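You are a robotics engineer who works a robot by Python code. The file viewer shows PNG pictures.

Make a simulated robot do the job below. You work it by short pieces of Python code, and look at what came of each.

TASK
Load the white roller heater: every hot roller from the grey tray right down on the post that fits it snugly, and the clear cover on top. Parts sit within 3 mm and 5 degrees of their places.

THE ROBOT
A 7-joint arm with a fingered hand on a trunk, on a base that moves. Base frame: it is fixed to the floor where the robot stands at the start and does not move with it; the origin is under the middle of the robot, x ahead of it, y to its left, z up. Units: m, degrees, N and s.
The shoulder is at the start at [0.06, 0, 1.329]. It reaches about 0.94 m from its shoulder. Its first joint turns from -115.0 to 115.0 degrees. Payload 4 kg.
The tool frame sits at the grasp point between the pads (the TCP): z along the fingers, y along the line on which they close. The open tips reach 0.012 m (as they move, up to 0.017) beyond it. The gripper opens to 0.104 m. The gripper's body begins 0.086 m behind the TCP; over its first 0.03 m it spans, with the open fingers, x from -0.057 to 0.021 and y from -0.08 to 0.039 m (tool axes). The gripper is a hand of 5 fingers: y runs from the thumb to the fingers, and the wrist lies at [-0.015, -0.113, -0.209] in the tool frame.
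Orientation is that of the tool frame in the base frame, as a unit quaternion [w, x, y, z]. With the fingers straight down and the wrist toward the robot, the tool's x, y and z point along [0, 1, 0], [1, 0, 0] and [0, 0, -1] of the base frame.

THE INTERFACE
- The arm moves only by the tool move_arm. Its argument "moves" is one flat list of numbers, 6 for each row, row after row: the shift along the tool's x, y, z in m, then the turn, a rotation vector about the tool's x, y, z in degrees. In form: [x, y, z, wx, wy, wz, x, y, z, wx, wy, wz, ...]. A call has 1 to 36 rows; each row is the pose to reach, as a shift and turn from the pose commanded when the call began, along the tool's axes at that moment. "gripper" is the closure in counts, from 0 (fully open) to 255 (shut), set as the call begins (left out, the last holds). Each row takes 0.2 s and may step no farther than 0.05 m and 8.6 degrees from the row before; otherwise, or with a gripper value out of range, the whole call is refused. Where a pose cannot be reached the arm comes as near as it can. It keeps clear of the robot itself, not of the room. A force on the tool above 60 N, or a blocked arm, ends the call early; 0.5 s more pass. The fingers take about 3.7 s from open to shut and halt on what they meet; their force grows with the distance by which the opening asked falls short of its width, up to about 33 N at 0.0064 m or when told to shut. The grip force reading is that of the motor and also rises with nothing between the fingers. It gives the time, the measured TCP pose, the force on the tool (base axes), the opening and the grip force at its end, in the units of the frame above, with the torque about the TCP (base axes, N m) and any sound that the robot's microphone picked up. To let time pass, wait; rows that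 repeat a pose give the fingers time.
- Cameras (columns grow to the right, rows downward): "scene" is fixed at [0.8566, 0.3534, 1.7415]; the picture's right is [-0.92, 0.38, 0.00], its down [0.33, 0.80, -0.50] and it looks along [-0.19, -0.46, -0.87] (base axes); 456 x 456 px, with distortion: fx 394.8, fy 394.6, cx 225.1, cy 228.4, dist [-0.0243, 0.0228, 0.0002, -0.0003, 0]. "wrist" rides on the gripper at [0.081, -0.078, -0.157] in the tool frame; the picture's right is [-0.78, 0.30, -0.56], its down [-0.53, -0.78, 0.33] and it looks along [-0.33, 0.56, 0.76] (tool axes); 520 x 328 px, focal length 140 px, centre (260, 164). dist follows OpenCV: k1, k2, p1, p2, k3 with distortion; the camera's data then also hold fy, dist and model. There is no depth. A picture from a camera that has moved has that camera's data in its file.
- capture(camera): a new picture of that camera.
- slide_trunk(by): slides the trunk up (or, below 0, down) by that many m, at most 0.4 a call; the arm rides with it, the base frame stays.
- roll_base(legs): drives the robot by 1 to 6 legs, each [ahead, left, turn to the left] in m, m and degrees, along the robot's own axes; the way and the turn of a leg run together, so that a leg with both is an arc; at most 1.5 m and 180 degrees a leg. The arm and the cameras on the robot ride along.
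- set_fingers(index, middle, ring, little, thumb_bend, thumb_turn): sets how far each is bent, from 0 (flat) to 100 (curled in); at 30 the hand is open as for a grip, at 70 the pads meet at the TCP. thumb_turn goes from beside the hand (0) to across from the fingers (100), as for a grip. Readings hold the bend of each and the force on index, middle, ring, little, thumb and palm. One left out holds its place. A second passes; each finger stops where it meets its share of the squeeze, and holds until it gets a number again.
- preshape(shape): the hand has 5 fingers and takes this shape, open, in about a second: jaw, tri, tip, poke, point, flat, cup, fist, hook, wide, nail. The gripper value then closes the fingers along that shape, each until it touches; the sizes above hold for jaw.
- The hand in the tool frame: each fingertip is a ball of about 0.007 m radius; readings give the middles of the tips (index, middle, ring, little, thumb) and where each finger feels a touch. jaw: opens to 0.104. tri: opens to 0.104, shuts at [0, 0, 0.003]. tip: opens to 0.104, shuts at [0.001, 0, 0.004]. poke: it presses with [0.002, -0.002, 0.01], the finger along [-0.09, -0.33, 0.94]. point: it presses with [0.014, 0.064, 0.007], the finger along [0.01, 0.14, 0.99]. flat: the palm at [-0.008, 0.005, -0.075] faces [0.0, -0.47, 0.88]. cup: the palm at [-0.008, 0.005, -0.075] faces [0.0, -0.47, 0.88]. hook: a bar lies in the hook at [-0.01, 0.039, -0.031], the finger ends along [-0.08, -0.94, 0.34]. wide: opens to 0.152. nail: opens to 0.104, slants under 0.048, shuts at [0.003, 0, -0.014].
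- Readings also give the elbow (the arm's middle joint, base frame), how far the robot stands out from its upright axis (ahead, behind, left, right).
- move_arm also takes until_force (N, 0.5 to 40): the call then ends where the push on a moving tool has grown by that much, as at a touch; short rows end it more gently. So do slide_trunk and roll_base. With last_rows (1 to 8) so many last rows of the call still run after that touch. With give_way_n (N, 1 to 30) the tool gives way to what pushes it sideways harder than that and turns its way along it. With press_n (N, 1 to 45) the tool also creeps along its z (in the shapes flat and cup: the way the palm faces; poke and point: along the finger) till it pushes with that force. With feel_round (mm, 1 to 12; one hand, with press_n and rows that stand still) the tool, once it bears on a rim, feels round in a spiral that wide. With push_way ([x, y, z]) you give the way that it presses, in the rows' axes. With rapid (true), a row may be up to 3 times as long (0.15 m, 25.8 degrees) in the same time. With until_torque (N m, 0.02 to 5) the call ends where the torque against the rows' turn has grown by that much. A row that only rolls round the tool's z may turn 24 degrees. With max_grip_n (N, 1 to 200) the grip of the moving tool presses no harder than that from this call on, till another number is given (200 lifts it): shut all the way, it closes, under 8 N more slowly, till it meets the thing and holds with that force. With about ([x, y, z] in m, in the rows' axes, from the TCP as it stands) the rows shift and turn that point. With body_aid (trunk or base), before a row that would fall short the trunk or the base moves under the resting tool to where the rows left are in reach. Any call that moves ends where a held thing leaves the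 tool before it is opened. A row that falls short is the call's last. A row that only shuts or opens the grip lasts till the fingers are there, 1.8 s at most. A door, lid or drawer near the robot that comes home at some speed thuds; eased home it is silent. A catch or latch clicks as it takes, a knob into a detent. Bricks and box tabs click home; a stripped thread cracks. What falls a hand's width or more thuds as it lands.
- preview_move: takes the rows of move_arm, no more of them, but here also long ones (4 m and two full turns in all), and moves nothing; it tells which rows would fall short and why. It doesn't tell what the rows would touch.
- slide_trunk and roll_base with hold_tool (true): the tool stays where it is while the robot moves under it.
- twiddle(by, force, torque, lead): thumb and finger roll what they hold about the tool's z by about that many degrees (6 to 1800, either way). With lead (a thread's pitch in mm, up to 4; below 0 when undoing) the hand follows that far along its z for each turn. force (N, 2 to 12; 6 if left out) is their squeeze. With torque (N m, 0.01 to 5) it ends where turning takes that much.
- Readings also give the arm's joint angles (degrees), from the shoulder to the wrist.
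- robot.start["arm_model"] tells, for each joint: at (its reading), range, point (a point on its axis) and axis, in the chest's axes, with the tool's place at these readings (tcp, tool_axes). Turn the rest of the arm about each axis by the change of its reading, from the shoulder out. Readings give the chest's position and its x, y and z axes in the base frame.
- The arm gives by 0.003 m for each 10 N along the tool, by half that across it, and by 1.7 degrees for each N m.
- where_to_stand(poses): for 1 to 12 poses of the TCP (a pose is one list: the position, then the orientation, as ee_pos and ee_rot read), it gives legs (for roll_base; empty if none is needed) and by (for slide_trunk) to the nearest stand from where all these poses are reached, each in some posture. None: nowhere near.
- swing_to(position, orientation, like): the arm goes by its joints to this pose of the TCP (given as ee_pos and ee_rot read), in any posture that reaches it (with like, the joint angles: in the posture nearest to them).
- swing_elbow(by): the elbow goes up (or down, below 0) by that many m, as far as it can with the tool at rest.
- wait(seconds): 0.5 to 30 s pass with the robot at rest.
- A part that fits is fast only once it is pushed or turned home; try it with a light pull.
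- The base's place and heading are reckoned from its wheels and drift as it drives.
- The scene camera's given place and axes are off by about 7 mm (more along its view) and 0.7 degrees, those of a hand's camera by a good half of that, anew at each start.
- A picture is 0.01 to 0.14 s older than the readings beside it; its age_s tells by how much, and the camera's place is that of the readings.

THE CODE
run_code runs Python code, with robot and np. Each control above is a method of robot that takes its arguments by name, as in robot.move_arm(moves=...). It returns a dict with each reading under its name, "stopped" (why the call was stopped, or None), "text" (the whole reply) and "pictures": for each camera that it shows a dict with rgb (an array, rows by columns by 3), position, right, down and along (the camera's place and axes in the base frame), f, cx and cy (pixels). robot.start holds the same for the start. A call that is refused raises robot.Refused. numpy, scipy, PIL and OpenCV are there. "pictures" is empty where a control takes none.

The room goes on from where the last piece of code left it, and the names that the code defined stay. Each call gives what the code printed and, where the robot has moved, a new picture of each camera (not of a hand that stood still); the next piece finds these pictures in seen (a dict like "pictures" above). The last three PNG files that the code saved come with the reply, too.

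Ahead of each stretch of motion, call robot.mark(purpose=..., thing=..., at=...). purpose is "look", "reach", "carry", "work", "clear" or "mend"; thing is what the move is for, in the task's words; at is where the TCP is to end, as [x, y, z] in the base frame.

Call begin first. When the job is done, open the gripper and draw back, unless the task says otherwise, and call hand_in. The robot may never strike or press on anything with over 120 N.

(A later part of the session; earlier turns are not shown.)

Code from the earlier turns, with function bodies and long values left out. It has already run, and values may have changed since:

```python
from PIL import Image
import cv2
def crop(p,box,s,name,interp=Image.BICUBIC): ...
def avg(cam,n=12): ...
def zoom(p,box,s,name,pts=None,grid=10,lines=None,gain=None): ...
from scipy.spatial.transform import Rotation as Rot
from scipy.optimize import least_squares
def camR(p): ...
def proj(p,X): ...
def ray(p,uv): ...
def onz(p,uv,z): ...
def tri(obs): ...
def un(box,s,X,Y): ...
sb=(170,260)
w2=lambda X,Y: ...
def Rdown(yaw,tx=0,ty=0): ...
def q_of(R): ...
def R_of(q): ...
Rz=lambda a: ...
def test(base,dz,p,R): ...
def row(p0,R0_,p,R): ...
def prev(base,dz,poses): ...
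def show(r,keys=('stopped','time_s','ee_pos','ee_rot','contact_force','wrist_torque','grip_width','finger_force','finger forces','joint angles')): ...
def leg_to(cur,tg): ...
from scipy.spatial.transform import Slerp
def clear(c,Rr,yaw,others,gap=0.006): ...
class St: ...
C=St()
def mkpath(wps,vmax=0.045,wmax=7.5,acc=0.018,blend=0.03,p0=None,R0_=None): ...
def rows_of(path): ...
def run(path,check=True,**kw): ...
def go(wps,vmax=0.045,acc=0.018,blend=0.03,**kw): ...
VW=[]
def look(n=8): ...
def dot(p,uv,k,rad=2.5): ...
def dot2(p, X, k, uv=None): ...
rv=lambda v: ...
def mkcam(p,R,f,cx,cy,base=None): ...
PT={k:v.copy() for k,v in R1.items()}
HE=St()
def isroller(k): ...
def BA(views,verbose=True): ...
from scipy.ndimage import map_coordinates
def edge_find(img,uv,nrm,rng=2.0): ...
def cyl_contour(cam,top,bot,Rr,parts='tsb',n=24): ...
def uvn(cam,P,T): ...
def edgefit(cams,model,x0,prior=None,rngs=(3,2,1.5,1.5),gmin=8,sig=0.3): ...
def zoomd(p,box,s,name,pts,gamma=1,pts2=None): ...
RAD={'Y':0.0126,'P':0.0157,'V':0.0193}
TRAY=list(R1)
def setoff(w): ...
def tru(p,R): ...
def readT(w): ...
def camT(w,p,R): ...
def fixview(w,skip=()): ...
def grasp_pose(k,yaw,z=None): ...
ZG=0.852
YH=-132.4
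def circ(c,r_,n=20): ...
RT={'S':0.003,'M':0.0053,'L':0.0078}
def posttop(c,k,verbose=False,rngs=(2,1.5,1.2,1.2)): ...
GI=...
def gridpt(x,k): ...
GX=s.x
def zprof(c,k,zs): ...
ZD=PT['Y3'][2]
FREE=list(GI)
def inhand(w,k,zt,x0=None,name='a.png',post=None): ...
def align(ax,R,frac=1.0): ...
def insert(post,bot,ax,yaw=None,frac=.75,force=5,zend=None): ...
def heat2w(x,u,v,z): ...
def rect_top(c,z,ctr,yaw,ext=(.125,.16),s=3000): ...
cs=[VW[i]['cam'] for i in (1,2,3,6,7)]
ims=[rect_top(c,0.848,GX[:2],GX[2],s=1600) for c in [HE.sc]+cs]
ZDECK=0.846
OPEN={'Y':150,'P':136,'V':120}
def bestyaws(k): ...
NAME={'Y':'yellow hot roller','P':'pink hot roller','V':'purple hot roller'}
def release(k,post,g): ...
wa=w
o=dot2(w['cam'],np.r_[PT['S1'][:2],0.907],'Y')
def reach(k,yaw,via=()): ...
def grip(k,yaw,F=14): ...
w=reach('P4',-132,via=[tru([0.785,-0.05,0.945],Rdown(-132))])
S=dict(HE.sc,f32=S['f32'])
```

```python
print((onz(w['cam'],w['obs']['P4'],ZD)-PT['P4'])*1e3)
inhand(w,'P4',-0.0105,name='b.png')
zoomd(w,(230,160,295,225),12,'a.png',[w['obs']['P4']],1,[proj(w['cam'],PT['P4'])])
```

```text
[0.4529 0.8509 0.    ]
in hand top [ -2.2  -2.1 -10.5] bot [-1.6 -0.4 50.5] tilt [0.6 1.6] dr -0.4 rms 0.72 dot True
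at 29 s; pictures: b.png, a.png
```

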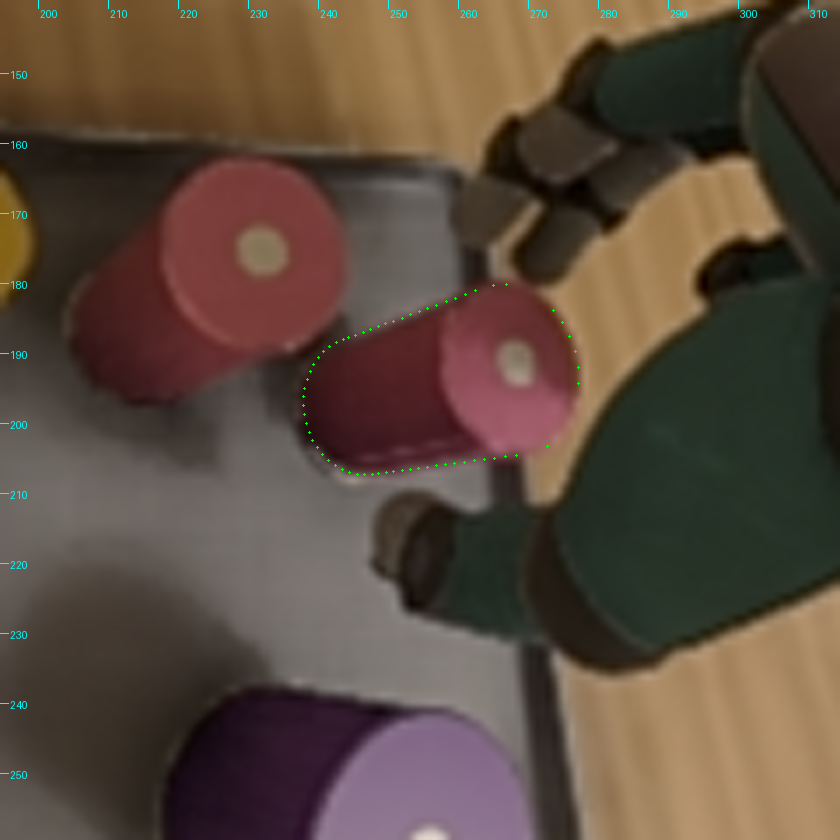

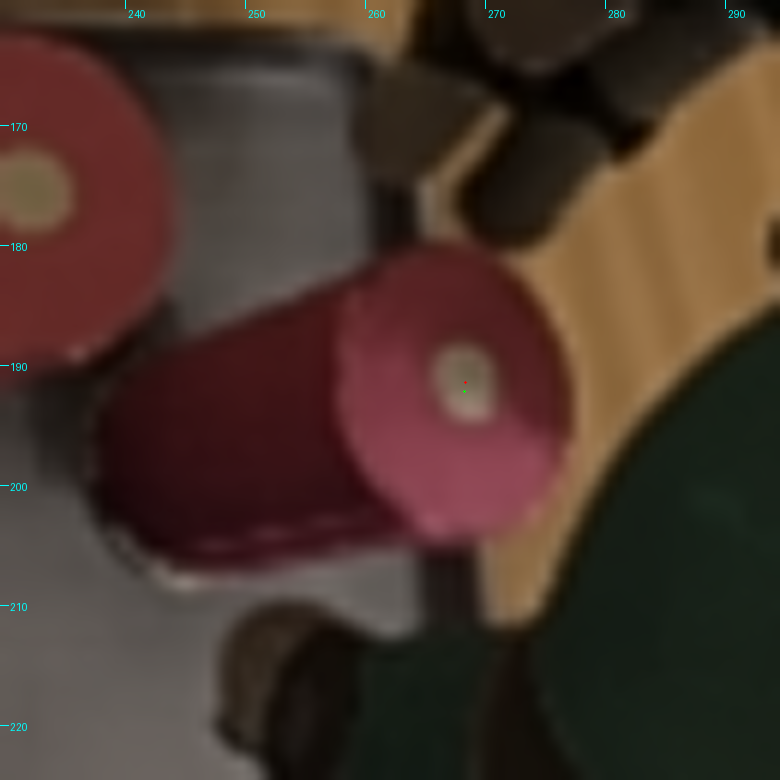

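```python
def dot2(p,X,k,uv=None):
    a=p['f32']; ch=200*{'Y':a[...,2]/(a[...,0]+3),'P':a[...,1]/(a[...,0]+3),'V':2*a[...,1]/(a[...,0]+a[...,2]+6)}[k[0]]
    c=proj(p,X); J=np.array([proj(p,X+[1e-3,0,0])-c,proj(p,X+[0,1e-3,0])-c]).T*1e3
    Ji=np.linalg.inv(J); u,v=c if uv is None else uv
    n=int(np.abs(J).sum(1).max()*0.009+3)
    for it in range(15):
        x0=max(0,int(round(u))-n); y0=max(0,int(round(v))-n)
        w=ch[y0:y0+2*n+1,x0:x0+2*n+1]; yy,xx=np.mgrid[y0:y0+w.shape[0],x0:x0+w.shape[1]]
        d=np.linalg.norm(np.stack([xx-u,yy-v],-1)@Ji.T,axis=-1)
        if (d<0.004).sum()<2: return None
        lo=np.median(w[(d>0.0055)&(d<0.0085)]); hi=np.percentile(w[d<0.004],80)
        if hi-lo<20: return None
        g=np.clip((w-lo)/(hi-lo)-.2,0,.6)*(d<0.007)
        u,v=(g*xx).sum()/g.sum(),(g*yy).sum()/g.sum()
    return np.array([u,v])
def grip(k,yaw,F=14):
    g=grasp_pose(k,yaw); C.dp=.75*C.dp+.25*np.array([-.0002,-.001,-.001])
    t=tru(*g); run([t]*5,gripper=255,max_grip_n=F)
    w=look(); fixview(w,skip=[k]); q=w['T'][1].T@(PT[k]-w['T'][0]); print('roller in tool',(q*1e3).round(1),C.last['fingertips'])
    C.zt=q[2]; inhand(w,k,C.zt,name='b.png'); ff=C.last['finger forces']
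    assert min(ff[0],ff[1],ff[4])>1.0,'weak grip'
    TRAY.remove(k)
fixview(w)
grip('P4',-132)
```

```text
fix [ 0.6 -0.9  0.3] [ 0.01 -0.    0.04] {'V1': 0.09, 'P2': 0.07, 'Y1': 0.13, 'V2': 0.02, 'P3': 0.01, 'P4': 0.09} off [-0.4 -3.3 -0.5] [-0.05  0.1   0.16]
t 30.8 stop None pos [0.8061, -0.2808, 0.8505] dev mm [-2.5 -2.2 -2.1] deg [0.06 0.06 0.11] F [-0.3, -0.2, -0.2] w 0.0253 ff [5.7, 6.6, 0.0, 0.0, 11.5, 0.0] q [-33.7, 90.9, -75.3, 62.5, 47.1, 63.4, 76.4] {'mean force': [0.12, 0.15, 0.02], 'touch': [[0.0084, 0.0157, 0.0043], [-0.0069, 0.0145, 0.0035], None, None, [0.0016, -0.0143, 0.0026]], "joints allow a turn about the tool's z of": [50.0, -210.0]}
fix [ 1.4 -0.6  0.1] [-0.   -0.    0.01] {'V1': 0.08, 'P2': 0.05, 'Y1': 0.14, 'V2': 0.04, 'P3': 0.0} off [-0.8 -2.6 -1.4] [0.1  0.07 0.1 ]
roller in tool [  0.4   0.2 -15. ] [[0.0088, 0.0202, 0.0039], [-0.0085, 0.0191, 0.0044], [-0.025, -0.0075, -0.0579], [-0.0354, -0.007, -0.0638], [0.001, -0.0187, 0.0033]]
in hand top [  1.3   1.5 -15. ] bot [ 1.2  0.3 46. ] tilt [-0.1 -1.2] dr -0.5 rms 0.5 dot True
at 31 s; pictures: scene, wrist, b.png
```

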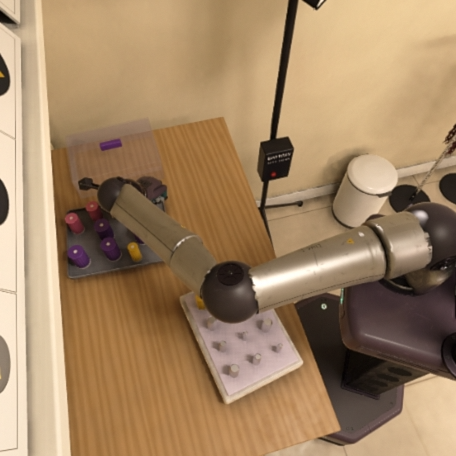

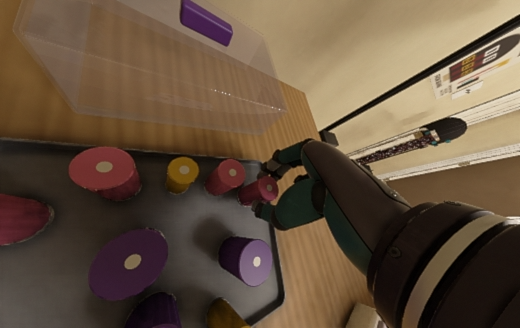

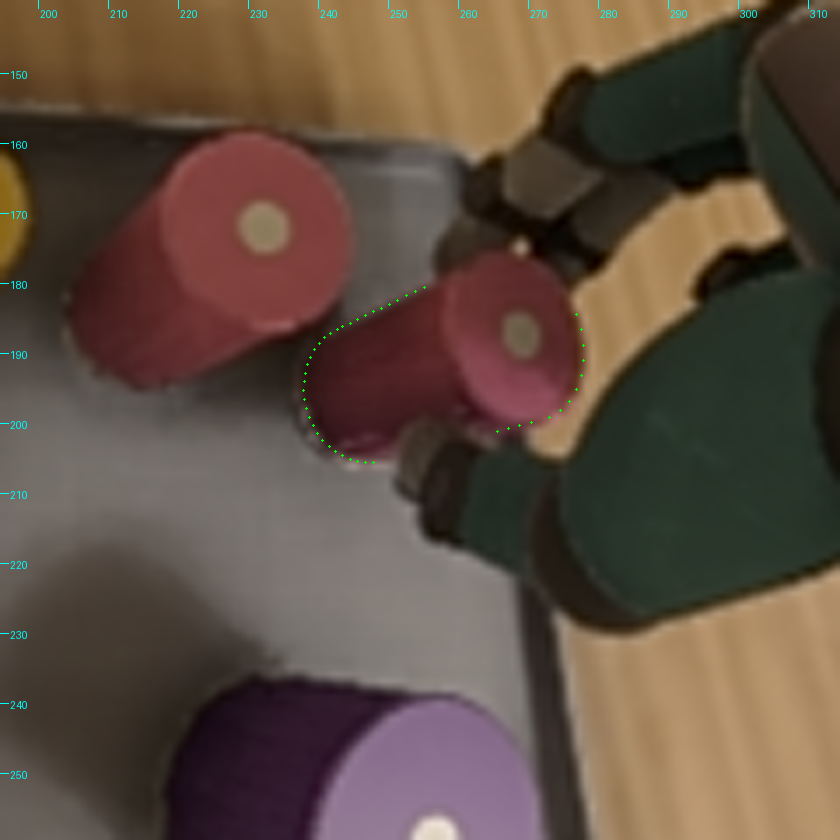

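```python
from matplotlib.path import Path as MPath
```

```text
Traceback (most recent call last):
  File "code31", line 2, in <module>
    from matplotlib.path import Path as MPath
ModuleNotFoundError: No module named 'matplotlib'
at 31 s; pictures: none, as the robot has not moved
```

```python
HM=np.zeros((328,520),np.uint8); cv2.fillPoly(HM,[np.array([(252,172),(260,157),(275,144),(305,135),(332,141),(410,200),(460,196),(520,215),(520,328),(365,328),(362,282),(321,225),(285,241),(246,226),(233,206),(231,183)],np.int32)],1)
def visible(c,P,skip=None,placed=None):
    uv=proj(c,P); o=c['position']; ok=((P-o)@c['along']>0.02)&(uv[:,0]>4)&(uv[:,0]<515)&(uv[:,1]>4)&(uv[:,1]<323)
    ui=np.clip(uv.round(),0,[519,327]).astype(int); ok&=HM[ui[:,1],ui[:,0]]==0
    placed=[j for j in GI if j not in FREE] if placed is None else placed
    for j in GI:
        if j==skip: continue
        r_,zt_=({'S':.0126,'M':.0157,'L':.0193}[j[0]],.908) if j in placed else (RT[j[0]]+.002,.897)
        A=P[:,:2]; B=A+(o[:2]-A)*(np.clip(zt_-P[:,2],1e-5,None)/(o[2]-P[:,2]))[:,None]; d=B-A
        t=np.clip(((PT[j][:2]-A)*d).sum(1)/(d*d).sum(1),0,1); ok&=np.linalg.norm(A+t[:,None]*d-PT[j][:2],axis=1)>r_+.003
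    return ok
def rect(cx,cy,yaw,hu,hv,z,n=20,m=.9):
    P=[];T=[];s=np.linspace(-m,m,n)
    for sg in(1,-1):
        P+=[[sg*hu,a*hv,0] for a in s]; T+=[[0,1,0]]*n
    for sg in(1,-1):
        P+=[[a*hu,sg*hv,0] for a in s]; T+=[[1,0,0]]*n
    B=Rz(yaw); return np.array(P)@B.T+[cx,cy,z],np.array(T,float)@B.T
def chroma(c):
    a=c['f32']; return dict(c,f32=(250*a[...,2]/(a[...,1]+3))[...,None])
cs=[chroma(VW[i]['cam']) for i in (1,2,3,6,7,8)]
def model(c,x):
    P,T=rect(x[0],x[1],x[2]*1e3,*x[3:6]); 
    if 'vis' not in c: c['vis']=visible(c,P)
    return P,T,c['vis']
x,ob,s=edgefit(cs,model,[GX[0],GX[1],GX[2]*1e-3,.085,.121,.846]); print(x*1e3,np.sqrt(np.mean(s.fun**2)),GX); DK=x.copy(); DK[2]*=1e3
cs=[dict(VW[i]['cam']) for i in (1,2,3,6,7,8)]
x,ob,s=edgefit(cs,model,x); print(x*1e3,np.sqrt(np.mean(s.fun**2)))
```

```text
[715.6576 115.6656   2.3935  88.0623 121.6447 845.7168] 0.5558723856344533 [0.7184 0.1147 2.3226 0.0541 0.0561]
[715.8555 115.8003   2.4391  87.3183 121.1721 845.9449] 0.7971060626070963
at 31 s; pictures: none, as the robot has not moved
```

```python
DK=np.array([GX[0],GX[1],GX[2],.0855,.1205,.846])
ims=[]
for c in [HE.sc]+[VW[i]['cam'] for i in (1,6)]:
    s_=2400; im=rect_top(c,0.846,GX[:2],GX[2],ext=(.11,.15),s=s_).astype(np.uint8).copy()
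    for a in np.linspace(-1,1,25):
        for u,v in [(a*DK[3],DK[4]),(a*DK[3],-DK[4]),(DK[3],a*DK[4]),(-DK[3],a*DK[4])]: cv2.circle(im,(int(round((u+.11)*s_)),int(round((.15-v)*s_))),1,(0,255,0),-1)
    ims.append(im)
Image.fromarray(np.hstack(ims)).save('a.png')
```

```text
at 31 s; pictures: a.png
```

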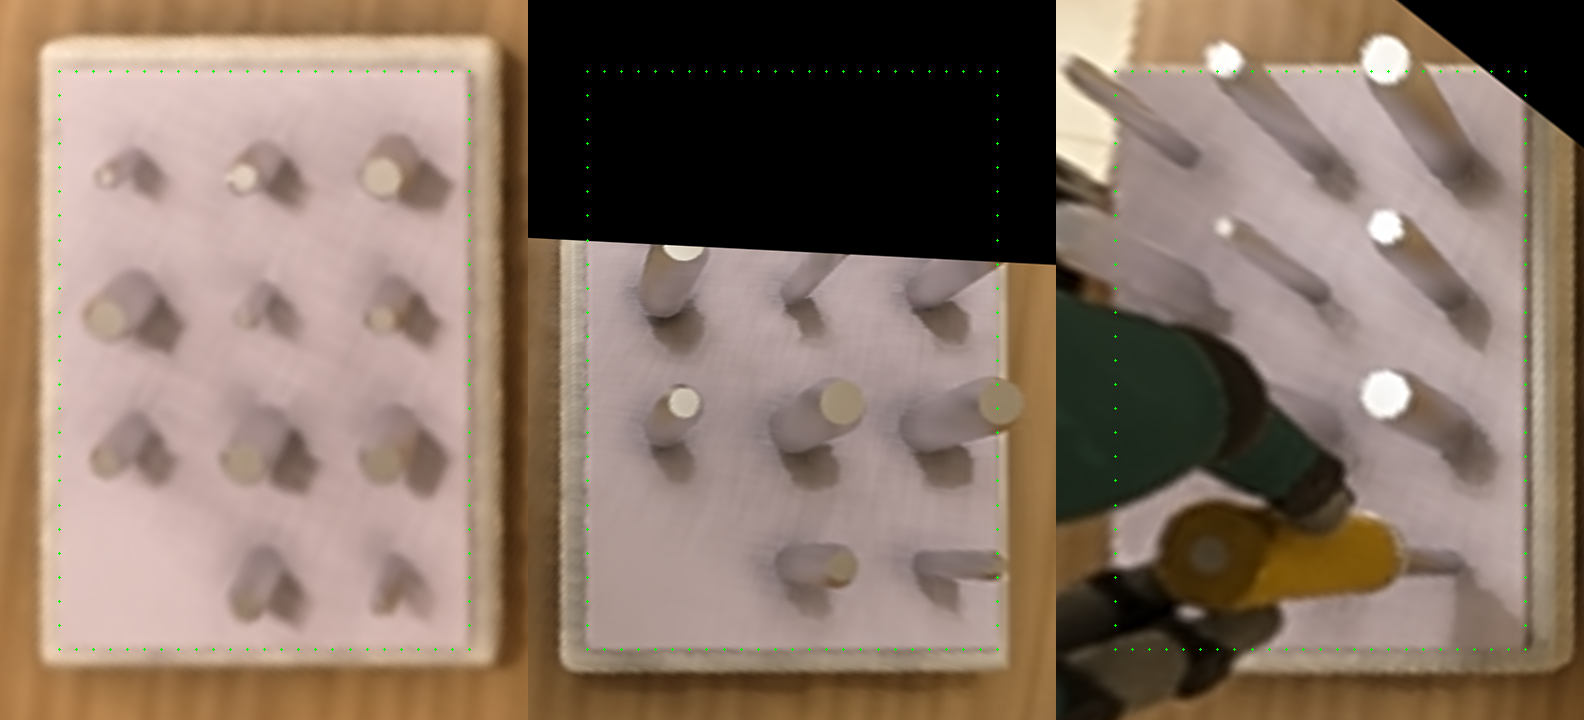

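```python
ZTOP=0.907; COL={'S':'Y','M':'P','L':'V'}; LM={}
def fixheat(w,post=None,learn=True):
    fixview(w); c=w['cam']; p0,R0_=readT(w); pts=[(PT[k],o,.2,k) for k,o in w['obs'].items()]
    for j in FREE:
        if j!=post and visible(c,circ(PT[j],RT[j[0]]+.001,8)[0],skip=j).all():
            uv,x,wt,rms=posttop(c,j)
            if wt>.75 and rms<.8 and abs(x[2]-RT[j[0]])<.0007: pts.append((PT[j],uv,.25,j))
    dots={}
    for j in GI:
        X=np.r_[PT[j][:2],ZTOP]
        if j not in FREE and (j==post or visible(c,circ(X,.007,8)[0],skip=j).all()):
            o=dot2(c,X,COL[j[0]])
            if o is not None and np.linalg.norm(onz(c,o,ZTOP)-X)<.005:
                dots[j]=o
                if j in LM: pts.append((np.mean(LM[j],0),o,.3,j))
    P,T=rect(*DK); P,T=P[:20],T[:20]; m=visible(c,P); uv,nr=uvn(c,P,T); e,g=edge_find(c['f32'],uv,nr,1.5); m=m*(g>10)
    def res(x):
        c=camT(w,p0+x[:3],rv(x[3:])@R0_)
        return np.r_[x[:3]/0.0006,x[3:]/0.001,((proj(c,P)-e)*nr).sum(1)*m/1.0,np.array([(proj(c,X)-o)/s for X,o,s,_ in pts]).ravel()]
    s=least_squares(res,np.zeros(6),loss='soft_l1',x_scale=1e-3); x=s.x
    w['T']=(p0+x[:3],rv(x[3:])@R0_); c=w['cam']=camT(w,*w['T']); setoff(w); w['dots']=dots
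    print('heat fix',(x[:3]*1e3).round(1),np.degrees(x[3:]).round(2),{k:float(np.linalg.norm(proj(c,X)-o).round(2)) for X,o,_,k in pts},'edge',int(m.sum()),(s.fun[6:26].sum()/max(1,m.sum())).round(2),'off',(C.dp*1e3).round(1))
    print('  placed',{j:((onz(c,o,ZTOP)-PT[j])[:2]*1e3).round(1).tolist() for j,o in dots.items()})
    if learn:
        for j,o in dots.items(): LM.setdefault(j,[]).append(onz(c,o,ZTOP))
sv=(C.dp,C.dR); fixheat(wa,'S1'); C.dp,C.dR=sv
def carry(k,post,yaw=None,via=()):
    yaw=YH if yaw is None else yaw
    robot.mark(purpose='carry',thing=NAME[k[0]],at=[*map(float,PT[post][:2]),0.892])
    p,R=C.p.copy(),C.R.copy(); C.dp=np.array([-.0003,-.0003,-.001])
    go([(p+[0,0,.09],R)]+list(via)+[tru([PT[post][0]*.6+p[0]*.4,-0.05,0.978],Rdown(yaw)),tru([*PT[post][:2],0.978],Rdown(yaw)),tru([*PT[post][:2],0.954],Rdown(yaw))],blend=.03,acc=.014)
    w=look(); fixheat(w,post); C.bot,C.ax=inhand(w,k,C.zt,post=post)
    p,R=w['T']; print('elbow',C.last['elbow'],'bottom - post',((p+R@C.bot-PT[post])*1e3).round(1),'axis',np.degrees((R@C.ax)[:2]).round(1)); return w
w=carry('P4','M3')
```

```text
fix [ 0.2  0.  -0.3] [ 0.03  0.   -0.04] {'V4': 0.03, 'V1': 0.04, 'Y2': 0.1, 'Y1': 0.08, 'V2': 0.04, 'P3': 0.05} off [-0.7 -0.5 -1. ] [-0.19  0.09  0.18]
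heat fix [ 0.5  0.3 -0.4] [ 0.   -0.   -0.08] {'V4': 0.09, 'V1': 0.02, 'Y2': 0.05, 'Y1': 0.07, 'V2': 0.07, 'P3': 0.02, 'M3': 0.06, 'S2': 0.13, 'M4': 0.08} edge 16 -0.24 off [-0.5 -0.3 -1.1]
  placed {'S1': [-1.3, 0.4]}
t 34.4 stop None pos [0.7702, 0.1432, 0.954] dev mm [-1.4 -2.  -1. ] deg [0.14 0.18 0.05] F [0.1, -0.2, 0.7] w 0.0229 ff [7.8, 5.9, 0.0, 0.0, 12.5, 0.0] q [-99.5, 79.8, -84.1, 101.9, 44.0, 84.2, 95.1] {'touch': [[0.0084, 0.015, 0.0037], [-0.0068, 0.0131, 0.0041], None, None, [0.0022, -0.0136, 0.0019]], "joints allow a turn about the tool's z of": [100.0, -10.0]}
fix [-0.   0.3 -0.3] [0.03 0.01 0.01] {'Y2': 0.05, 'V2': 0.03} off [-1.2 -0.7 -1.4] [0.2  0.23 0.08]
heat fix [-0.   1.2 -0. ] [-0.   -0.    0.01] {'Y2': 0.01, 'V2': 0.05, 'S1': 1.0} edge 16 0.01 off [-1.2  0.2 -1.1]
  placed {'S1': [-1.4, -1.5]}
in hand top [  2.8   0.6 -15. ] bot [ 3.6 -0.4 46. ] tilt [ 0.7 -0.9] dr -0.4 rms 0.46 dot True
elbow [0.5787, 0.4677, 1.2122] bottom - post [ 1.9 -1.6 11.6] axis [1.  0.2]
at 34 s; pictures: scene, wrist, a.png
```

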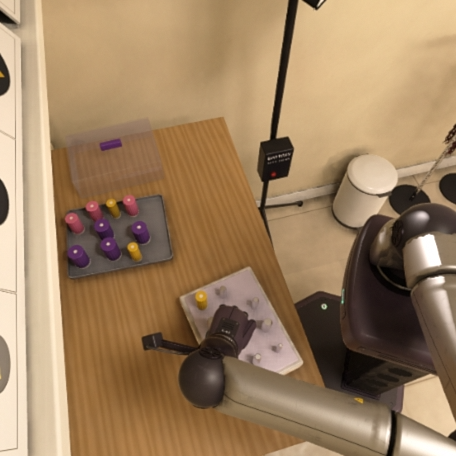

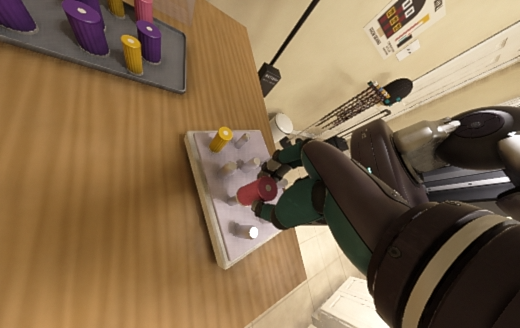

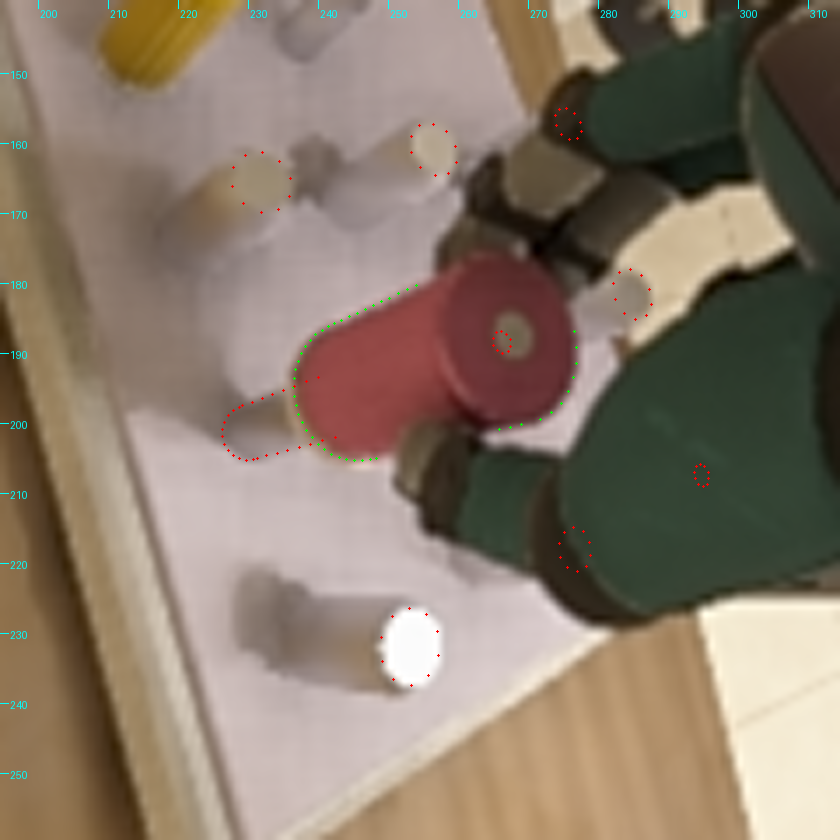

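```python
LM={}
for j in ['L4','L1','L2']: 
    uv=posttop(w['cam'],j,True)[0]; w['obs'][j]=uv
for j in ['M3','M4','S2','L4']: wa['obs'][j]=posttop(wa['cam'],j,True)[0]
for j in ['M3','M4','S2','L1']: VW[7]['obs'][j]=posttop(VW[7]['cam'],j,True)[0]
del w['obs']['L1'],w['obs']['L2']
BA(VW[1:])
S=dict(HE.sc,f32=avg('scene',10)['f32'])
o=dot2(S,np.r_[PT['S1'][:2],.908],'Y')
print(tri([(S,o),(w['cam'],w['dots']['S1']),(wa['cam'],wa['dots']['S1'])]))
s=least_squares(lambda x:np.concatenate([gridpt(x,k)-PT[k][:2] for k in GI])/0.0003,[.72,.115,2.6,.055,.056],loss='soft_l1'); print(s.x); GX=s.x
for k in GI: PT[k][:2]=gridpt(GX,k)
print(PT['S1'])
c=w['cam']
zoomd(w,(195,118,245,160),20,'a.png',proj(c,cyl_contour(c,[*PT['S1'][:2],ZDECK+.0604],[*PT['S1'][:2],ZDECK],RAD['Y'])[0]),1)
zoomd(S,(180,280,230,322),20,'b.png',proj(S,cyl_contour(S,[*PT['S1'][:2],ZDECK+.0604],[*PT['S1'][:2],ZDECK],RAD['Y'])[0]),1)
```

```text
L4 [-0.4  0.2] r 8.0 w 1.0 0.53
L1 [-0.1 -1.3] r 8.7 w 0.69 1.25
L2 [-0.2 -0.2] r 7.4 w 0.85 0.61
M3 [ 0.1 -0.1] r 5.4 w 1.0 0.57
M4 [-0.1  0.1] r 5.4 w 1.0 0.52
S2 [-0.  -0.2] r 2.4 w 0.99 0.55
L4 [-0.1  0.3] r 7.9 w 0.85 0.53
M3 [-0.4  0.3] r 5.3 w 1.0 0.55
M4 [-0.9  0.4] r 5.6 w 1.0 0.69
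S2 [-0.7  0.4] r 2.5 w 1.0 0.51
L1 [-0.3 -0.2] r 7.7 w 1.0 0.75
he [3.1513 1.2923 4.0274] [0.5307 0.5571 0.8733] [ 0.182  -0.4663 -0.1853] (np.float64(140.18041359601412), np.float64(259.44928844713064), np.float64(163.59814489723829)) z [0.8663 0.897 ] [0.0008 0.0009]
scene [ 0.0152 -0.006  -0.0032] [0.1418 0.639  0.7082]
tips 3 0.366 0.73
scene 22 0.125 0.49
0 16 0.112 0.39
1 11 0.035 0.09
2 11 0.058 0.18
3 10 0.03 0.06
4 9 0.046 0.12
5 12 0.055 0.14
6 8 0.059 0.14
7 10 0.063 0.17
8 6 0.029 0.06
9 5 0.023 0.05
10 3 0.066 0.15
fit-read [0.3 0.1 0.1] [-0.09 -0.1  -0.1 ] fit-cam [ 0.4 -0.6  0.8] fit-cmd [ 0.3 -1.3  0.2] [-0.18  0.12  0.33]
fit-read [ 0.5  0.  -0.1] [ 0.03  0.04 -0.03] fit-cam [-2.3 -0.5  0.6] fit-cmd [0.1 0.1 0.3] [0.02 0.39 0.02]
fit-read [-0.7  0.8 -1.7] [ 0.   -0.05  0.16] fit-cam [0.4 0.1 0. ] fit-cmd [-1.7 -1.1  0. ] [-0.15  0.5   0.06]
fit-read [-1.  -0.6 -0.1] [ 0.06 -0.06  0.12] fit-cam [-0.1  0.3  0.2] fit-cmd [-0.1 -0.8 -1.1] [-0.02  0.38  0.1 ]
fit-read [-0.5  0.9 -0.9] [-0.01  0.08  0.01] fit-cam [-0.1  0.   0.6] fit-cmd [-0.4 -0.4 -1.4] [0.13 0.25 0.18]
fit-read [0.6 1.  0.6] [-0.   -0.05  0.07] fit-cam [-0.5 -1.1  0.2] fit-cmd [-0.3 -0.4 -1.1] [0.17 0.04 0.21]
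fit-read [-0.3 -1.1 -0.1] [-0.06  0.03 -0.04] fit-cam [-0.7 -0.5  1.6] fit-cmd [-0.3 -1.1 -0.1] [-0.19  0.07  0.19]
fit-read [ 0.8  0.3 -0.6] [ 0.03  0.02 -0.04] fit-cam [-0.3 -0.3  0.2] fit-cmd [-0.6 -0.4 -1. ] [-0.2   0.1   0.19]
fit-read [ 0.3 -0.4  0.6] [0.03 0.06 0.01] fit-cam [-0.4 -0.6 -0.5] fit-cmd [-1.1 -2.8 -0.7] [-0.06  0.11  0.15]
fit-read [1.1 0.  0.5] [ 0.04  0.01 -0.01] fit-cam [ 0.4 -0.3 -0.9] fit-cmd [-1.5 -2.1 -1.7] [0.1  0.06 0.1 ]
fit-read [ 0.5  1.7 -0.2] [0.04 0.05 0.05] fit-cam [-0.2 -0.9 -0.1] fit-cmd [-1.  -0.4 -1.2] [0.18 0.22 0.09]
(array([0.7767, 0.033 , 0.9107]), [array([-0.0645, -0.0673]), array([0.0151, 0.1295]), array([ 0.0465, -0.0225])])
[0.7189 0.1145 2.2133 0.054  0.0561]
[0.7761 0.0326 0.897 ]
at 34 s; pictures: a.png, b.png
```

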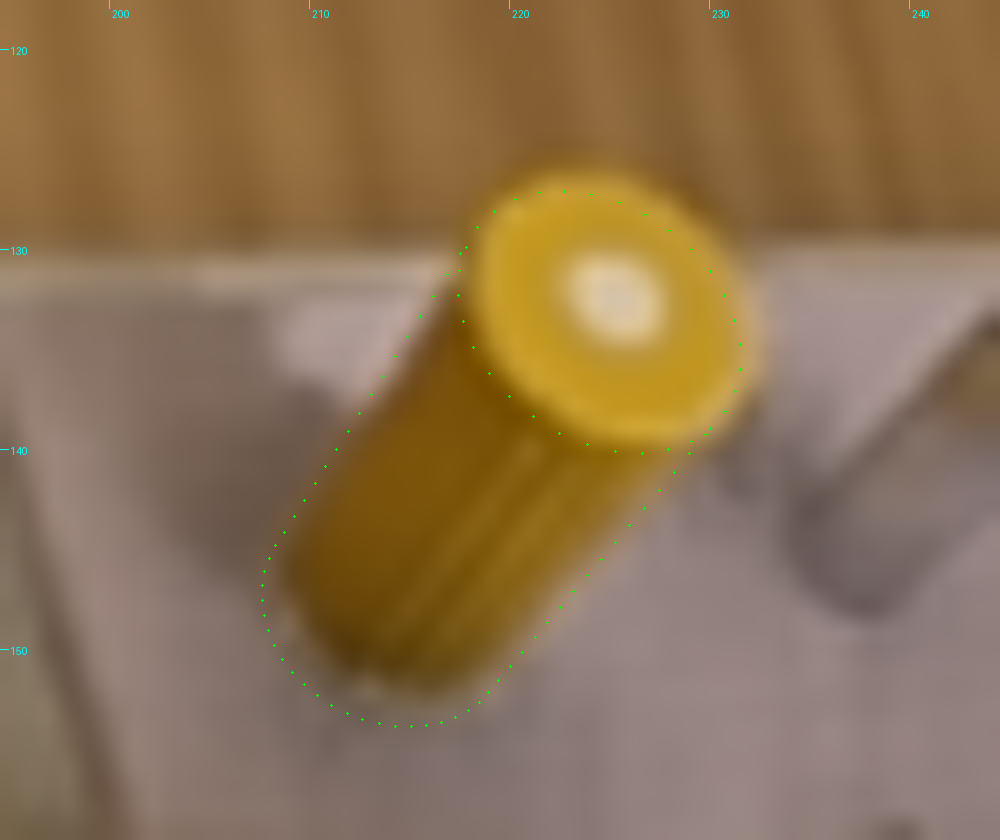

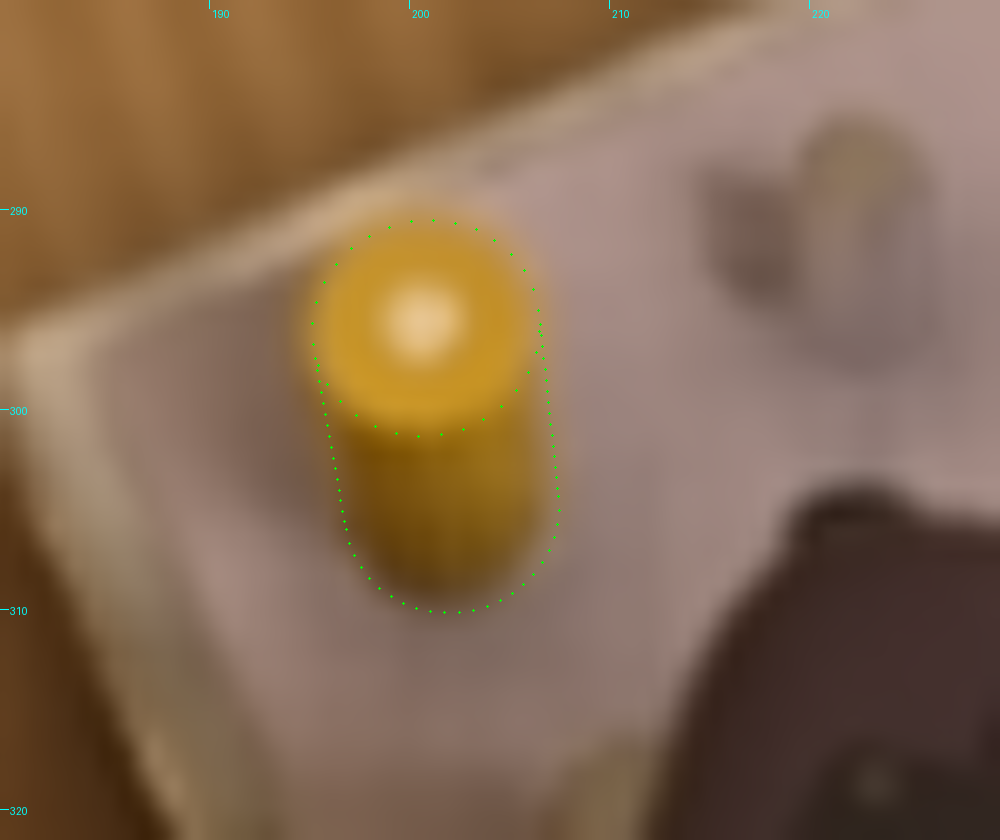

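```python
def uprof(c,z,us,vs,axis=0):
    U,V=np.meshgrid(us,vs); X=(np.stack([U,V,0*U],-1) if axis==0 else np.stack([V,U,0*U],-1))@Rz(GX[2]).T+[GX[0],GX[1],z]; uv=proj(c,X)
    return np.array([map_coordinates(c['f32'][...,j],[uv[...,1],uv[...,0]],order=1).mean(0) for j in range(3)])
us=np.arange(0.080,0.1005,0.001); print((us*1e3).round().astype(int))
for vi in (1,6,7,11):
    pr=uprof(VW[vi]['cam'],0.849,us,np.linspace(-.115,-.095,15) if vi==1 else np.linspace(-.02,.06,25)); print('+u',vi); print(pr[[1,2]].round().astype(int))
us=np.arange(0.115,0.1355,0.001); print((us*1e3).round().astype(int))
for vi in (1,3,6,11):
    pr=uprof(VW[vi]['cam'],0.849,-us,np.linspace(-.04,0,20) if vi==11 else np.linspace(.04,.075,25),1); print('-v',vi); print(pr[[1,2]].round().astype(int))
for vi,ks in ((1,['L1','L2','M2','M1','S1','L3']),(11,['M1'])):
  for k in ks:
    c=VW[vi]['cam']
    model=lambda c,x:cyl_contour(c,[*PT[k][:2],.88],[*PT[k][:2],x[0]],x[1],'sb')[:2]
    x,ob,s=edgefit([c],model,[.848,RT[k[0]]+.002],gmin=5); print(vi,k,x)
```

```text
[ 80  81  82  83  84  85  86  87  88  89  90  91  92  93  94  95  96  97  98  99 100]
+u 1
[[163 164 162 160 156 151 148 146 130 113 107 105 105 106 107 109 110 112 113 111 110]
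 [158 158 155 150 142 134 126 119  99  78  69  64  62  62  63  64  65  66  66  65  63]]
+u 6
[[165 166 166 165 157 140 118 102 107 134 158 165 163 153 138 131 130 129 125 117 113]
 [160 161 161 159 149 131 107  88  92 118 141 147 144 133 117 107 104 101  95  84  78]]
+u 7
[[172 173 173 173 167 151 128 104  92 104 138 161 165 167 163 150 143 142 139 133 123]
 [169 169 169 169 161 143 118  91  77  88 121 144 147 147 142 128 119 115 110 102  90]]
+u 11
[[141 141 142 142 138 127 112 100 103 118 130 134 134 132 129 128 128 128 123 115 111]
 [133 134 134 133 128 116  99  85  86  99 110 113 112 109 105 103 102 100  93  83  77]]
[115 116 117 118 119 120 121 122 123 124 125 126 127 128 129 130 131 132 133 134 135]
-v 1
[[161 162 162 158 147 136 136 142 146 147 146 143 135 119  93  73  65  65  67  68  71]
 [156 157 156 151 138 123 120 124 126 126 124 119 110  92  65  43  33  32  33  33  35]]
-v 3
[[187 187 188 189 184 169 145 116  92  80  76  78  97 136 168 178 179 178 172 164 155]
 [182 182 183 183 178 162 137 106  80  67  62  63  81 118 148 157 157 154 148 139 128]]
-v 6
[[129 129 129 127 123 117 116 117 119 119 119 118 117 113  98  79  66  62  61  63  66]
 [120 120 119 116 110 103 100 100 100  99  97  95  93  88  72  51  38  32  31  32  34]]
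-v 11
[[143 145 148 148 146 144 141 136 131 121 109  97  95  94  93  94  96  96  97  97  98]
 [136 137 139 138 134 129 123 115 106  93  78  63  59  56  54  54  54  55  55  55  55]]
1 L1 [0.8479 0.0103]
1 L2 [0.8479 0.0105]
1 M2 [0.8478 0.0079]
1 M1 [0.8466 0.0075]
1 S1 [0.8484 0.0051]
1 L3 [0.8473 0.0102]
11 M1 [0.8479 0.0077]
at 34 s; pictures: none, as the robot has not moved
```

```python
ZDECK=0.849; ZTOP=0.9105; ZD=PT['Y3'][2]; DK=np.array([GX[0],GX[1],GX[2],.0848,.120,.848]); LM={}
def posttop_ok(c,j): return posttop(c,j)
HM[:]=0; cv2.fillPoly(HM,[np.array([(254,172),(260,160),(275,145),(305,135),(332,141),(410,200),(460,196),(520,215),(520,328),(365,328),(362,282),(321,222),(283,234),(266,222),(251,216),(248,208),(236,206),(231,183)],np.int32)],1)
fixheat(wa,'S1')
fixheat(w,'M3'); C.bot,C.ax=inhand(w,'P4',C.zt,name=None)
p,R=w['T']; print(((p+R@C.bot-PT['M3'])*1e3).round(1))
def seat(k,post,yaw=None):
    r=insert(post,C.bot,C.ax,yaw=yaw,zend=0.847)
    w=look(); fixheat(w,post); p,R=w['T']; c=w['cam']
    o=dot2(c,np.r_[PT[post][:2],ZTOP],k); 
    if o is not None: print('dot on seated plane',((onz(c,o,ZTOP)-PT[post])[:2]*1e3).round(1))
    zb=(p+R@C.bot)[2]; print('bottom z',zb.round(4))
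    zoomd(w,(195,140,315,260),7,'a.png',proj(c,cyl_contour(c,[*PT[post][:2],ZTOP-.0005],[*PT[post][:2],.848],RAD[k[0]])[0]),.8)
    return zb
seat('P4','M3')
```

```text
fix [ 0.3  0.1 -0.3] [ 0.03  0.01 -0.03] {'V4': 0.02, 'V1': 0.03, 'Y2': 0.09, 'Y1': 0.08, 'V2': 0.04, 'P3': 0.04} off [-0.7 -0.5 -1.1] [-0.19  0.09  0.2 ]
heat fix [ 0.2  0.3 -0.2] [ 0.01  0.   -0.02] {'V4': 0.04, 'V1': 0.0, 'Y2': 0.13, 'Y1': 0.11, 'V2': 0.09, 'P3': 0.01, 'M3': 0.07, 'S2': 0.14, 'M4': 0.15} edge 18 0.24 off [-0.7 -0.2 -1. ]
  placed {'S1': [0.5, 0.6]}
fix [ 0.2  0.2 -0.3] [0.02 0.01 0.03] {'Y2': 0.05, 'V2': 0.03} off [-1.  -0.8 -1.3] [0.2  0.23 0.1 ]
heat fix [ 0.1  0.8 -0.1] [0.   0.   0.02] {'Y2': 0.05, 'V2': 0.07, 'L4': 0.13, 'S1': 0.21} edge 18 0.29 off [-1.  -0.2 -1.1]
  placed {'S1': [0.4, 0.2]}
in hand top [  2.8   0.6 -15. ] bot [ 3.6 -0.4 46. ] tilt [ 0.8 -1. ] dr -0.4 rms 0.46 dot True
[ 1.7 -1.7 10.8]
t 38.1 stop None pos [0.7698, 0.1464, 0.8944] dev mm [-0.9 -0.8  0.2] deg [0.07 0.27 0.04] F [-0.3, -0.2, 2.7] w 0.0229 ff [7.7, 6.7, 0.1, 0.0, 13.1, 0.1] q [-98.6, 85.4, -78.5, 100.9, 49.4, 81.0, 97.4] {'touch': [[0.0079, 0.0147, 0.004], [-0.0077, 0.0124, 0.0045], None, None, [0.0009, -0.0135, 0.0032]], "joints allow a turn about the tool's z of": [100.0, -10.0]}
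bottom z 0.8483
fix [0. 0. 0.] [0. 0. 0.] {} off [-0.3 -0.9  0.5] [0.1  0.22 0.02]
heat fix [-0.6  0.1 -0. ] [ 0.  0. -0.] {'S1': 0.13} edge 20 0.15 off [-0.9 -0.8  0.5]
  placed {'S1': [0.2, 0.3]}
dot on seated plane [-0.  -0.5]
bottom z 0.8486
at 38 s; pictures: scene, wrist, a.png
```

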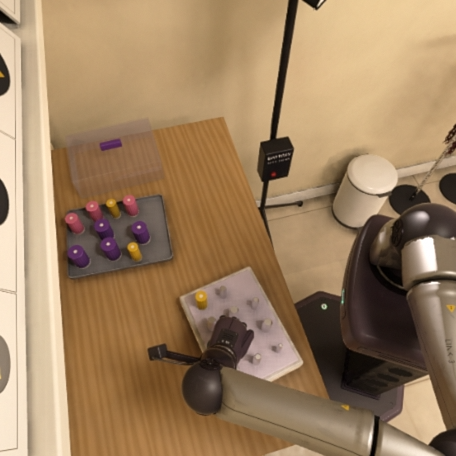

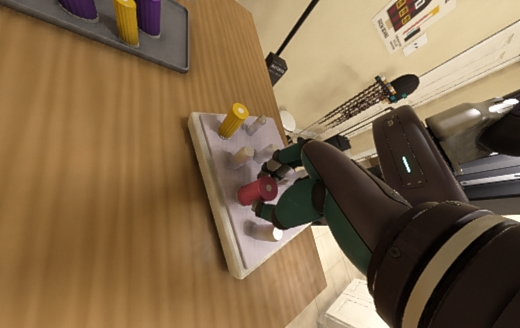

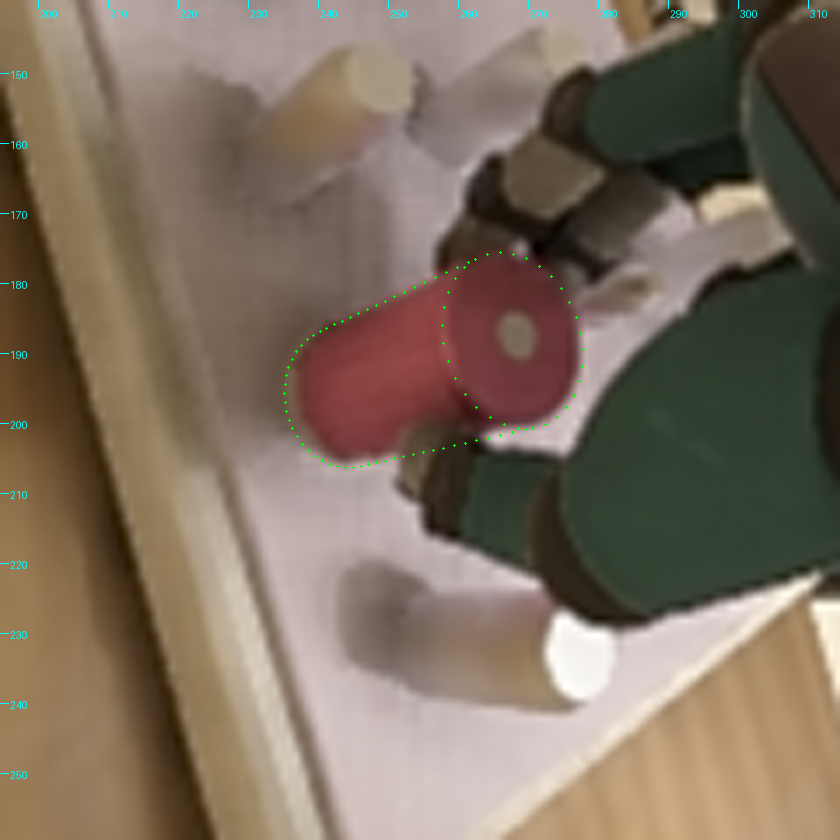

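```python
for j in FREE:
    t=robot.preview_move(moves=rows_of([([*PT['M3'][:2],.978],Rdown(YH)),([*PT[j][:2],.978],Rdown(YH)),([*PT[j][:2],.892],Rdown(YH))]))['text']; print(j,t.split('\n')[0])
for k in TRAY: bestyaws(k)
def heatclear(post,yaw,g):
    half=(0.0419+(150-g)*0.00042)/2
    oth=[(PT[j],RT[j[0]]+.002 if j in FREE else RAD[COL[j[0]]]) for j in GI if j!=post]
    return min(clear(PT[post],h,yaw,oth,gap=0.0005) for h in np.linspace(RAD[COL[post[0]]]-.003,half,6))
def letgo(k,post,g):
    robot.mark(purpose='clear',thing=NAME[k[0]],at=[float(v) for v in C.p+[0,0,.001]])
    FREE.remove(post); run([(C.p+[0,0,.001],C.R)]*3,gripper=g)
    w=look(); fixheat(w,post); assert max(C.last['finger forces'])<0.6
def reach(k,yaw,g=None,via=None):
    gp=grasp_pose(k,yaw); robot.mark(purpose='reach',thing=NAME[k[0]],at=[float(v) for v in gp[0]])
    p,R=C.p.copy(),C.R.copy(); C.dp=np.array([-.0008,-.0018,-.001])
    f=(p[1]+0.02)/(p[1]-gp[0][1]); mid=p+(gp[0]-p)*f; mid[2]=0.955; Rm=Slerp([0,1],Rot.from_matrix([R,gp[1]]))(f).as_matrix()
    p1=mkpath([(np.r_[p[:2],0.955],R)]+([(mid,Rm)] if via is None else via)+[tru(gp[0]+[0,0,.065],gp[1]),tru(gp[0]+[0,0,.003],gp[1])],blend=0.024,acc=0.013)
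    run(p1,**({} if g is None else {'gripper':g})); w=look(); fixview(w)
    print('elbow',C.last['elbow'],'roller in tool',(w['T'][1].T@(PT[k]-w['T'][0])*1e3).round(1)); return w
print(heatclear('M3',YH,OPEN['P']))
letgo('P4','M3',OPEN['P'])
w=reach('P3',-118)
```

```text
M1 every row is in reach
L1 every row is in reach
L2 every row is in reach
M2 every row is in reach
M3 every row is in reach
S2 every row is in reach
L3 every row is in reach
L4 every row is in reach
M4 every row is in reach
S3 every row is in reach
V3 {-150: 17, -140: 22, -130: 22, -120: 24, -110: 29, -100: 35, -90: 34, -80: 34, -70: 36, -60: 36, -50: 29, -40: 22, -30: 16, -20: 12, -10: 10, 0: 11}
P1 {-150: -3, -140: -1, -130: 3, -120: 9, -110: 16, -100: 23, -90: 28, -80: 33, -70: 28, -60: 23, -50: 19, -40: 18, -30: 18, -20: 11, -10: 5, 0: 0}
V4 {-150: 15, -140: 10, -130: 3, -120: -3, -110: -8, -100: -10, -90: -8, -80: -10, -70: -9, -60: -5, -50: 1, -40: 0, -30: -1, -20: 0, -10: 5, 0: 9}
V1 {-150: 8, -140: 5, -130: 6, -120: 4, -110: -1, -100: -7, -90: -9, -80: -8, -70: -3, -60: 1, -50: 6, -40: 13, -30: 17, -20: 17, -10: 20, 0: 25}
P2 {-150: 0, -140: 5, -130: 11, -120: 15, -110: 9, -100: 4, -90: 1, -80: 1, -70: 3, -60: 7, -50: 9, -40: 3, -30: -3, -20: -8, -10: -9, 0: -7}
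Y2 {-150: -5, -140: -7, -130: -6, -120: -5, -110: -7, -100: -6, -90: -2, -80: 2, -70: 4, -60: 0, -50: -2, -40: -2, -30: 0, -20: -2, -10: -2, 0: 0}
Y1 {-150: -1, -140: 4, -130: 6, -120: 6, -110: 8, -100: 12, -90: 17, -80: 16, -70: 10, -60: 4, -50: -1, -40: -7, -30: -10, -20: -11, -10: -12, 0: -10}
V2 {-150: 5, -140: 0, -130: -5, -120: -6, -110: -2, -100: 3, -90: 10, -80: 17, -70: 24, -60: 27, -50: 26, -40: 25, -30: 24, -20: 19, -10: 16, 0: 15}
P3 {-150: 10, -140: 17, -130: 23, -120: 28, -110: 28, -100: 25, -90: 22, -80: 17, -70: 11, -60: 5, -50: -1, -40: -8, -30: -13, -20: -12, -10: -10, 0: -13}
0.01160422267373336
t 39.3 stop None pos [0.7698, 0.1466, 0.8942] dev mm [-0.9 -0.6 -1. ] deg [0.07 0.27 0.04] F [0.3, -0.7, 1.1] w 0.0477 ff [0.0, 0.0, 0.0, 0.0, 0.1, 0.1] q [-98.6, 85.4, -78.5, 101.0, 49.5, 81.0, 97.4] {'mean force': [0.01, 0.04, 0.6], "joints allow a turn about the tool's z of": [100.0, -10.0]}
fix [0. 0. 0.] [0. 0. 0.] {} off [-0.7 -0.7 -0.9] [0.12 0.27 0.06]
heat fix [-0.4  0.1 -0. ] [ 0.  0. -0.] {'S1': 0.14} edge 20 0.15 off [-1.1 -0.7 -0.9]
  placed {'S1': [0.1, 0.2], 'M3': [-0.2, -0.2]}
t 43.5 stop None pos [0.85, -0.3092, 0.8546] dev mm [-1.7 -1.  -1.4] deg [-0.04  0.08 -0.18] F [0.0, -0.5, -0.3] w 0.0483 ff [0.1, 0.0, 0.1, 0.0, 0.0, 0.0] q [-29.9, 91.6, -76.1, 54.7, 48.9, 58.4, 66.7] {"joints allow a turn about the tool's z of": [30.0, -160.0]}
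fix [-0.2 -0.8  0.7] [0.02 0.02 0.11] {'P1': 0.03, 'V1': 0.01, 'P2': 0.05, 'Y1': 0.05, 'V2': 0.06, 'P3': 0.15} off [-1.1 -1.9 -1.3] [ 0.02  0.14 -0.03]
elbow [0.7416, 0.11, 1.1415] roller in tool [  0.2   0.2 -11.7]
at 43 s; pictures: scene, wrist
```

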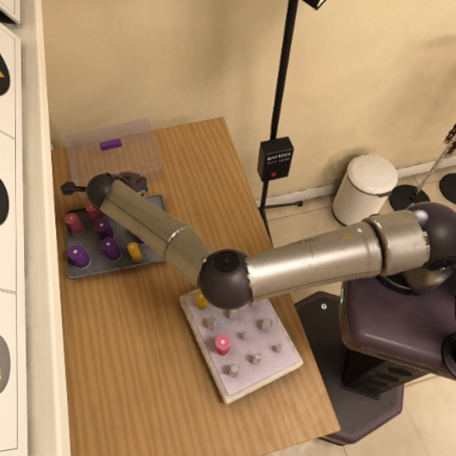

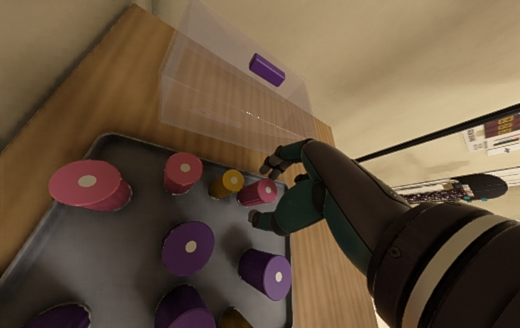

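```python
def grasp_pose(k,yaw,z=None):
    R=Rdown(yaw); return np.r_[PT[k][:2],ZG if z is None else z]-R@[0.0005,0.0008,0],R
grip('P3',-118)
w=carry('P3','M4')
```

```text
t 45.9 stop None pos [0.8499, -0.3082, 0.8526] dev mm [-1.6 -0.5 -0.7] deg [-0.15 -0.06 -0.27] F [0.0, 0.4, 0.2] w 0.0251 ff [6.9, 5.9, 0.1, 0.0, 12.4, 0.0] q [-30.0, 91.7, -76.0, 54.9, 49.0, 58.2, 66.7] {'mean force': [-0.21, 0.12, 0.18], 'touch': [[0.0088, 0.0145, 0.0037], [-0.0073, 0.0153, 0.0032], None, None, [0.0018, -0.0153, 0.0035]], "joints allow a turn about the tool's z of": [30.0, -160.0]}
fix [ 0.5 -1.1  0.6] [ 0.01 -0.01  0.03] {'P1': 0.05, 'V1': 0.07, 'P2': 0.03, 'Y1': 0.04, 'V2': 0.01} off [-1.2 -1.7 -0.2] [-0.1 -0.  -0.1]
roller in tool [  0.8   0.6 -13.3] [[0.0092, 0.0208, 0.0038], [-0.0091, 0.0194, 0.0036], [-0.0247, -0.0059, -0.064], [-0.0372, -0.0062, -0.0693], [0.0, -0.0181, 0.0028]]
in hand top [ -0.7   2.  -13.3] bot [-1.2  1.5 47.7] tilt [-0.5 -0.5] dr -0.1 rms 0.66 dot True
t 51.5 stop None pos [0.7132, 0.1983, 0.9547] dev mm [-2.7 -0.5 -0.3] deg [-0.08  0.36  0.21] F [0.3, -0.8, -0.4] w 0.0248 ff [6.6, 5.8, 0.0, 0.0, 11.7, 0.1] q [-90.7, 40.0, -41.4, 110.7, 3.4, 68.3, 138.9] {'touch': [[0.0079, 0.015, 0.0043], [-0.0066, 0.0136, 0.0029], None, None, [0.0007, -0.0145, 0.0027]], "joints allow a turn about the tool's z of": [100.0, -30.0]}
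fix [0. 0. 0.] [0. 0. 0.] {} off [-2.5 -0.9 -0.2] [-0.05  0.44  0.18]
heat fix [ 0.5  0.3 -0.3] [ 0.01 -0.    0.01] {'L2': 0.26, 'S2': 0.38, 'L4': 0.02, 'S1': 0.24, 'M3': 0.16} edge 19 0.21 off [-1.9 -0.6 -0.5]
  placed {'S1': [0.0, 0.5], 'M3': [-0.0, 0.0]}
in hand top [ -0.7   1.8 -13.3] bot [-0.8  0.2 47.7] tilt [-0.2 -1.5] dr -0.1 rms 0.6 dot True
elbow [0.5447, 0.3443, 1.4188] bottom - post [-2.7  0.2  9.7] axis [0.4 1.3]
at 52 s; pictures: scene, wrist, b.png, a.png
```

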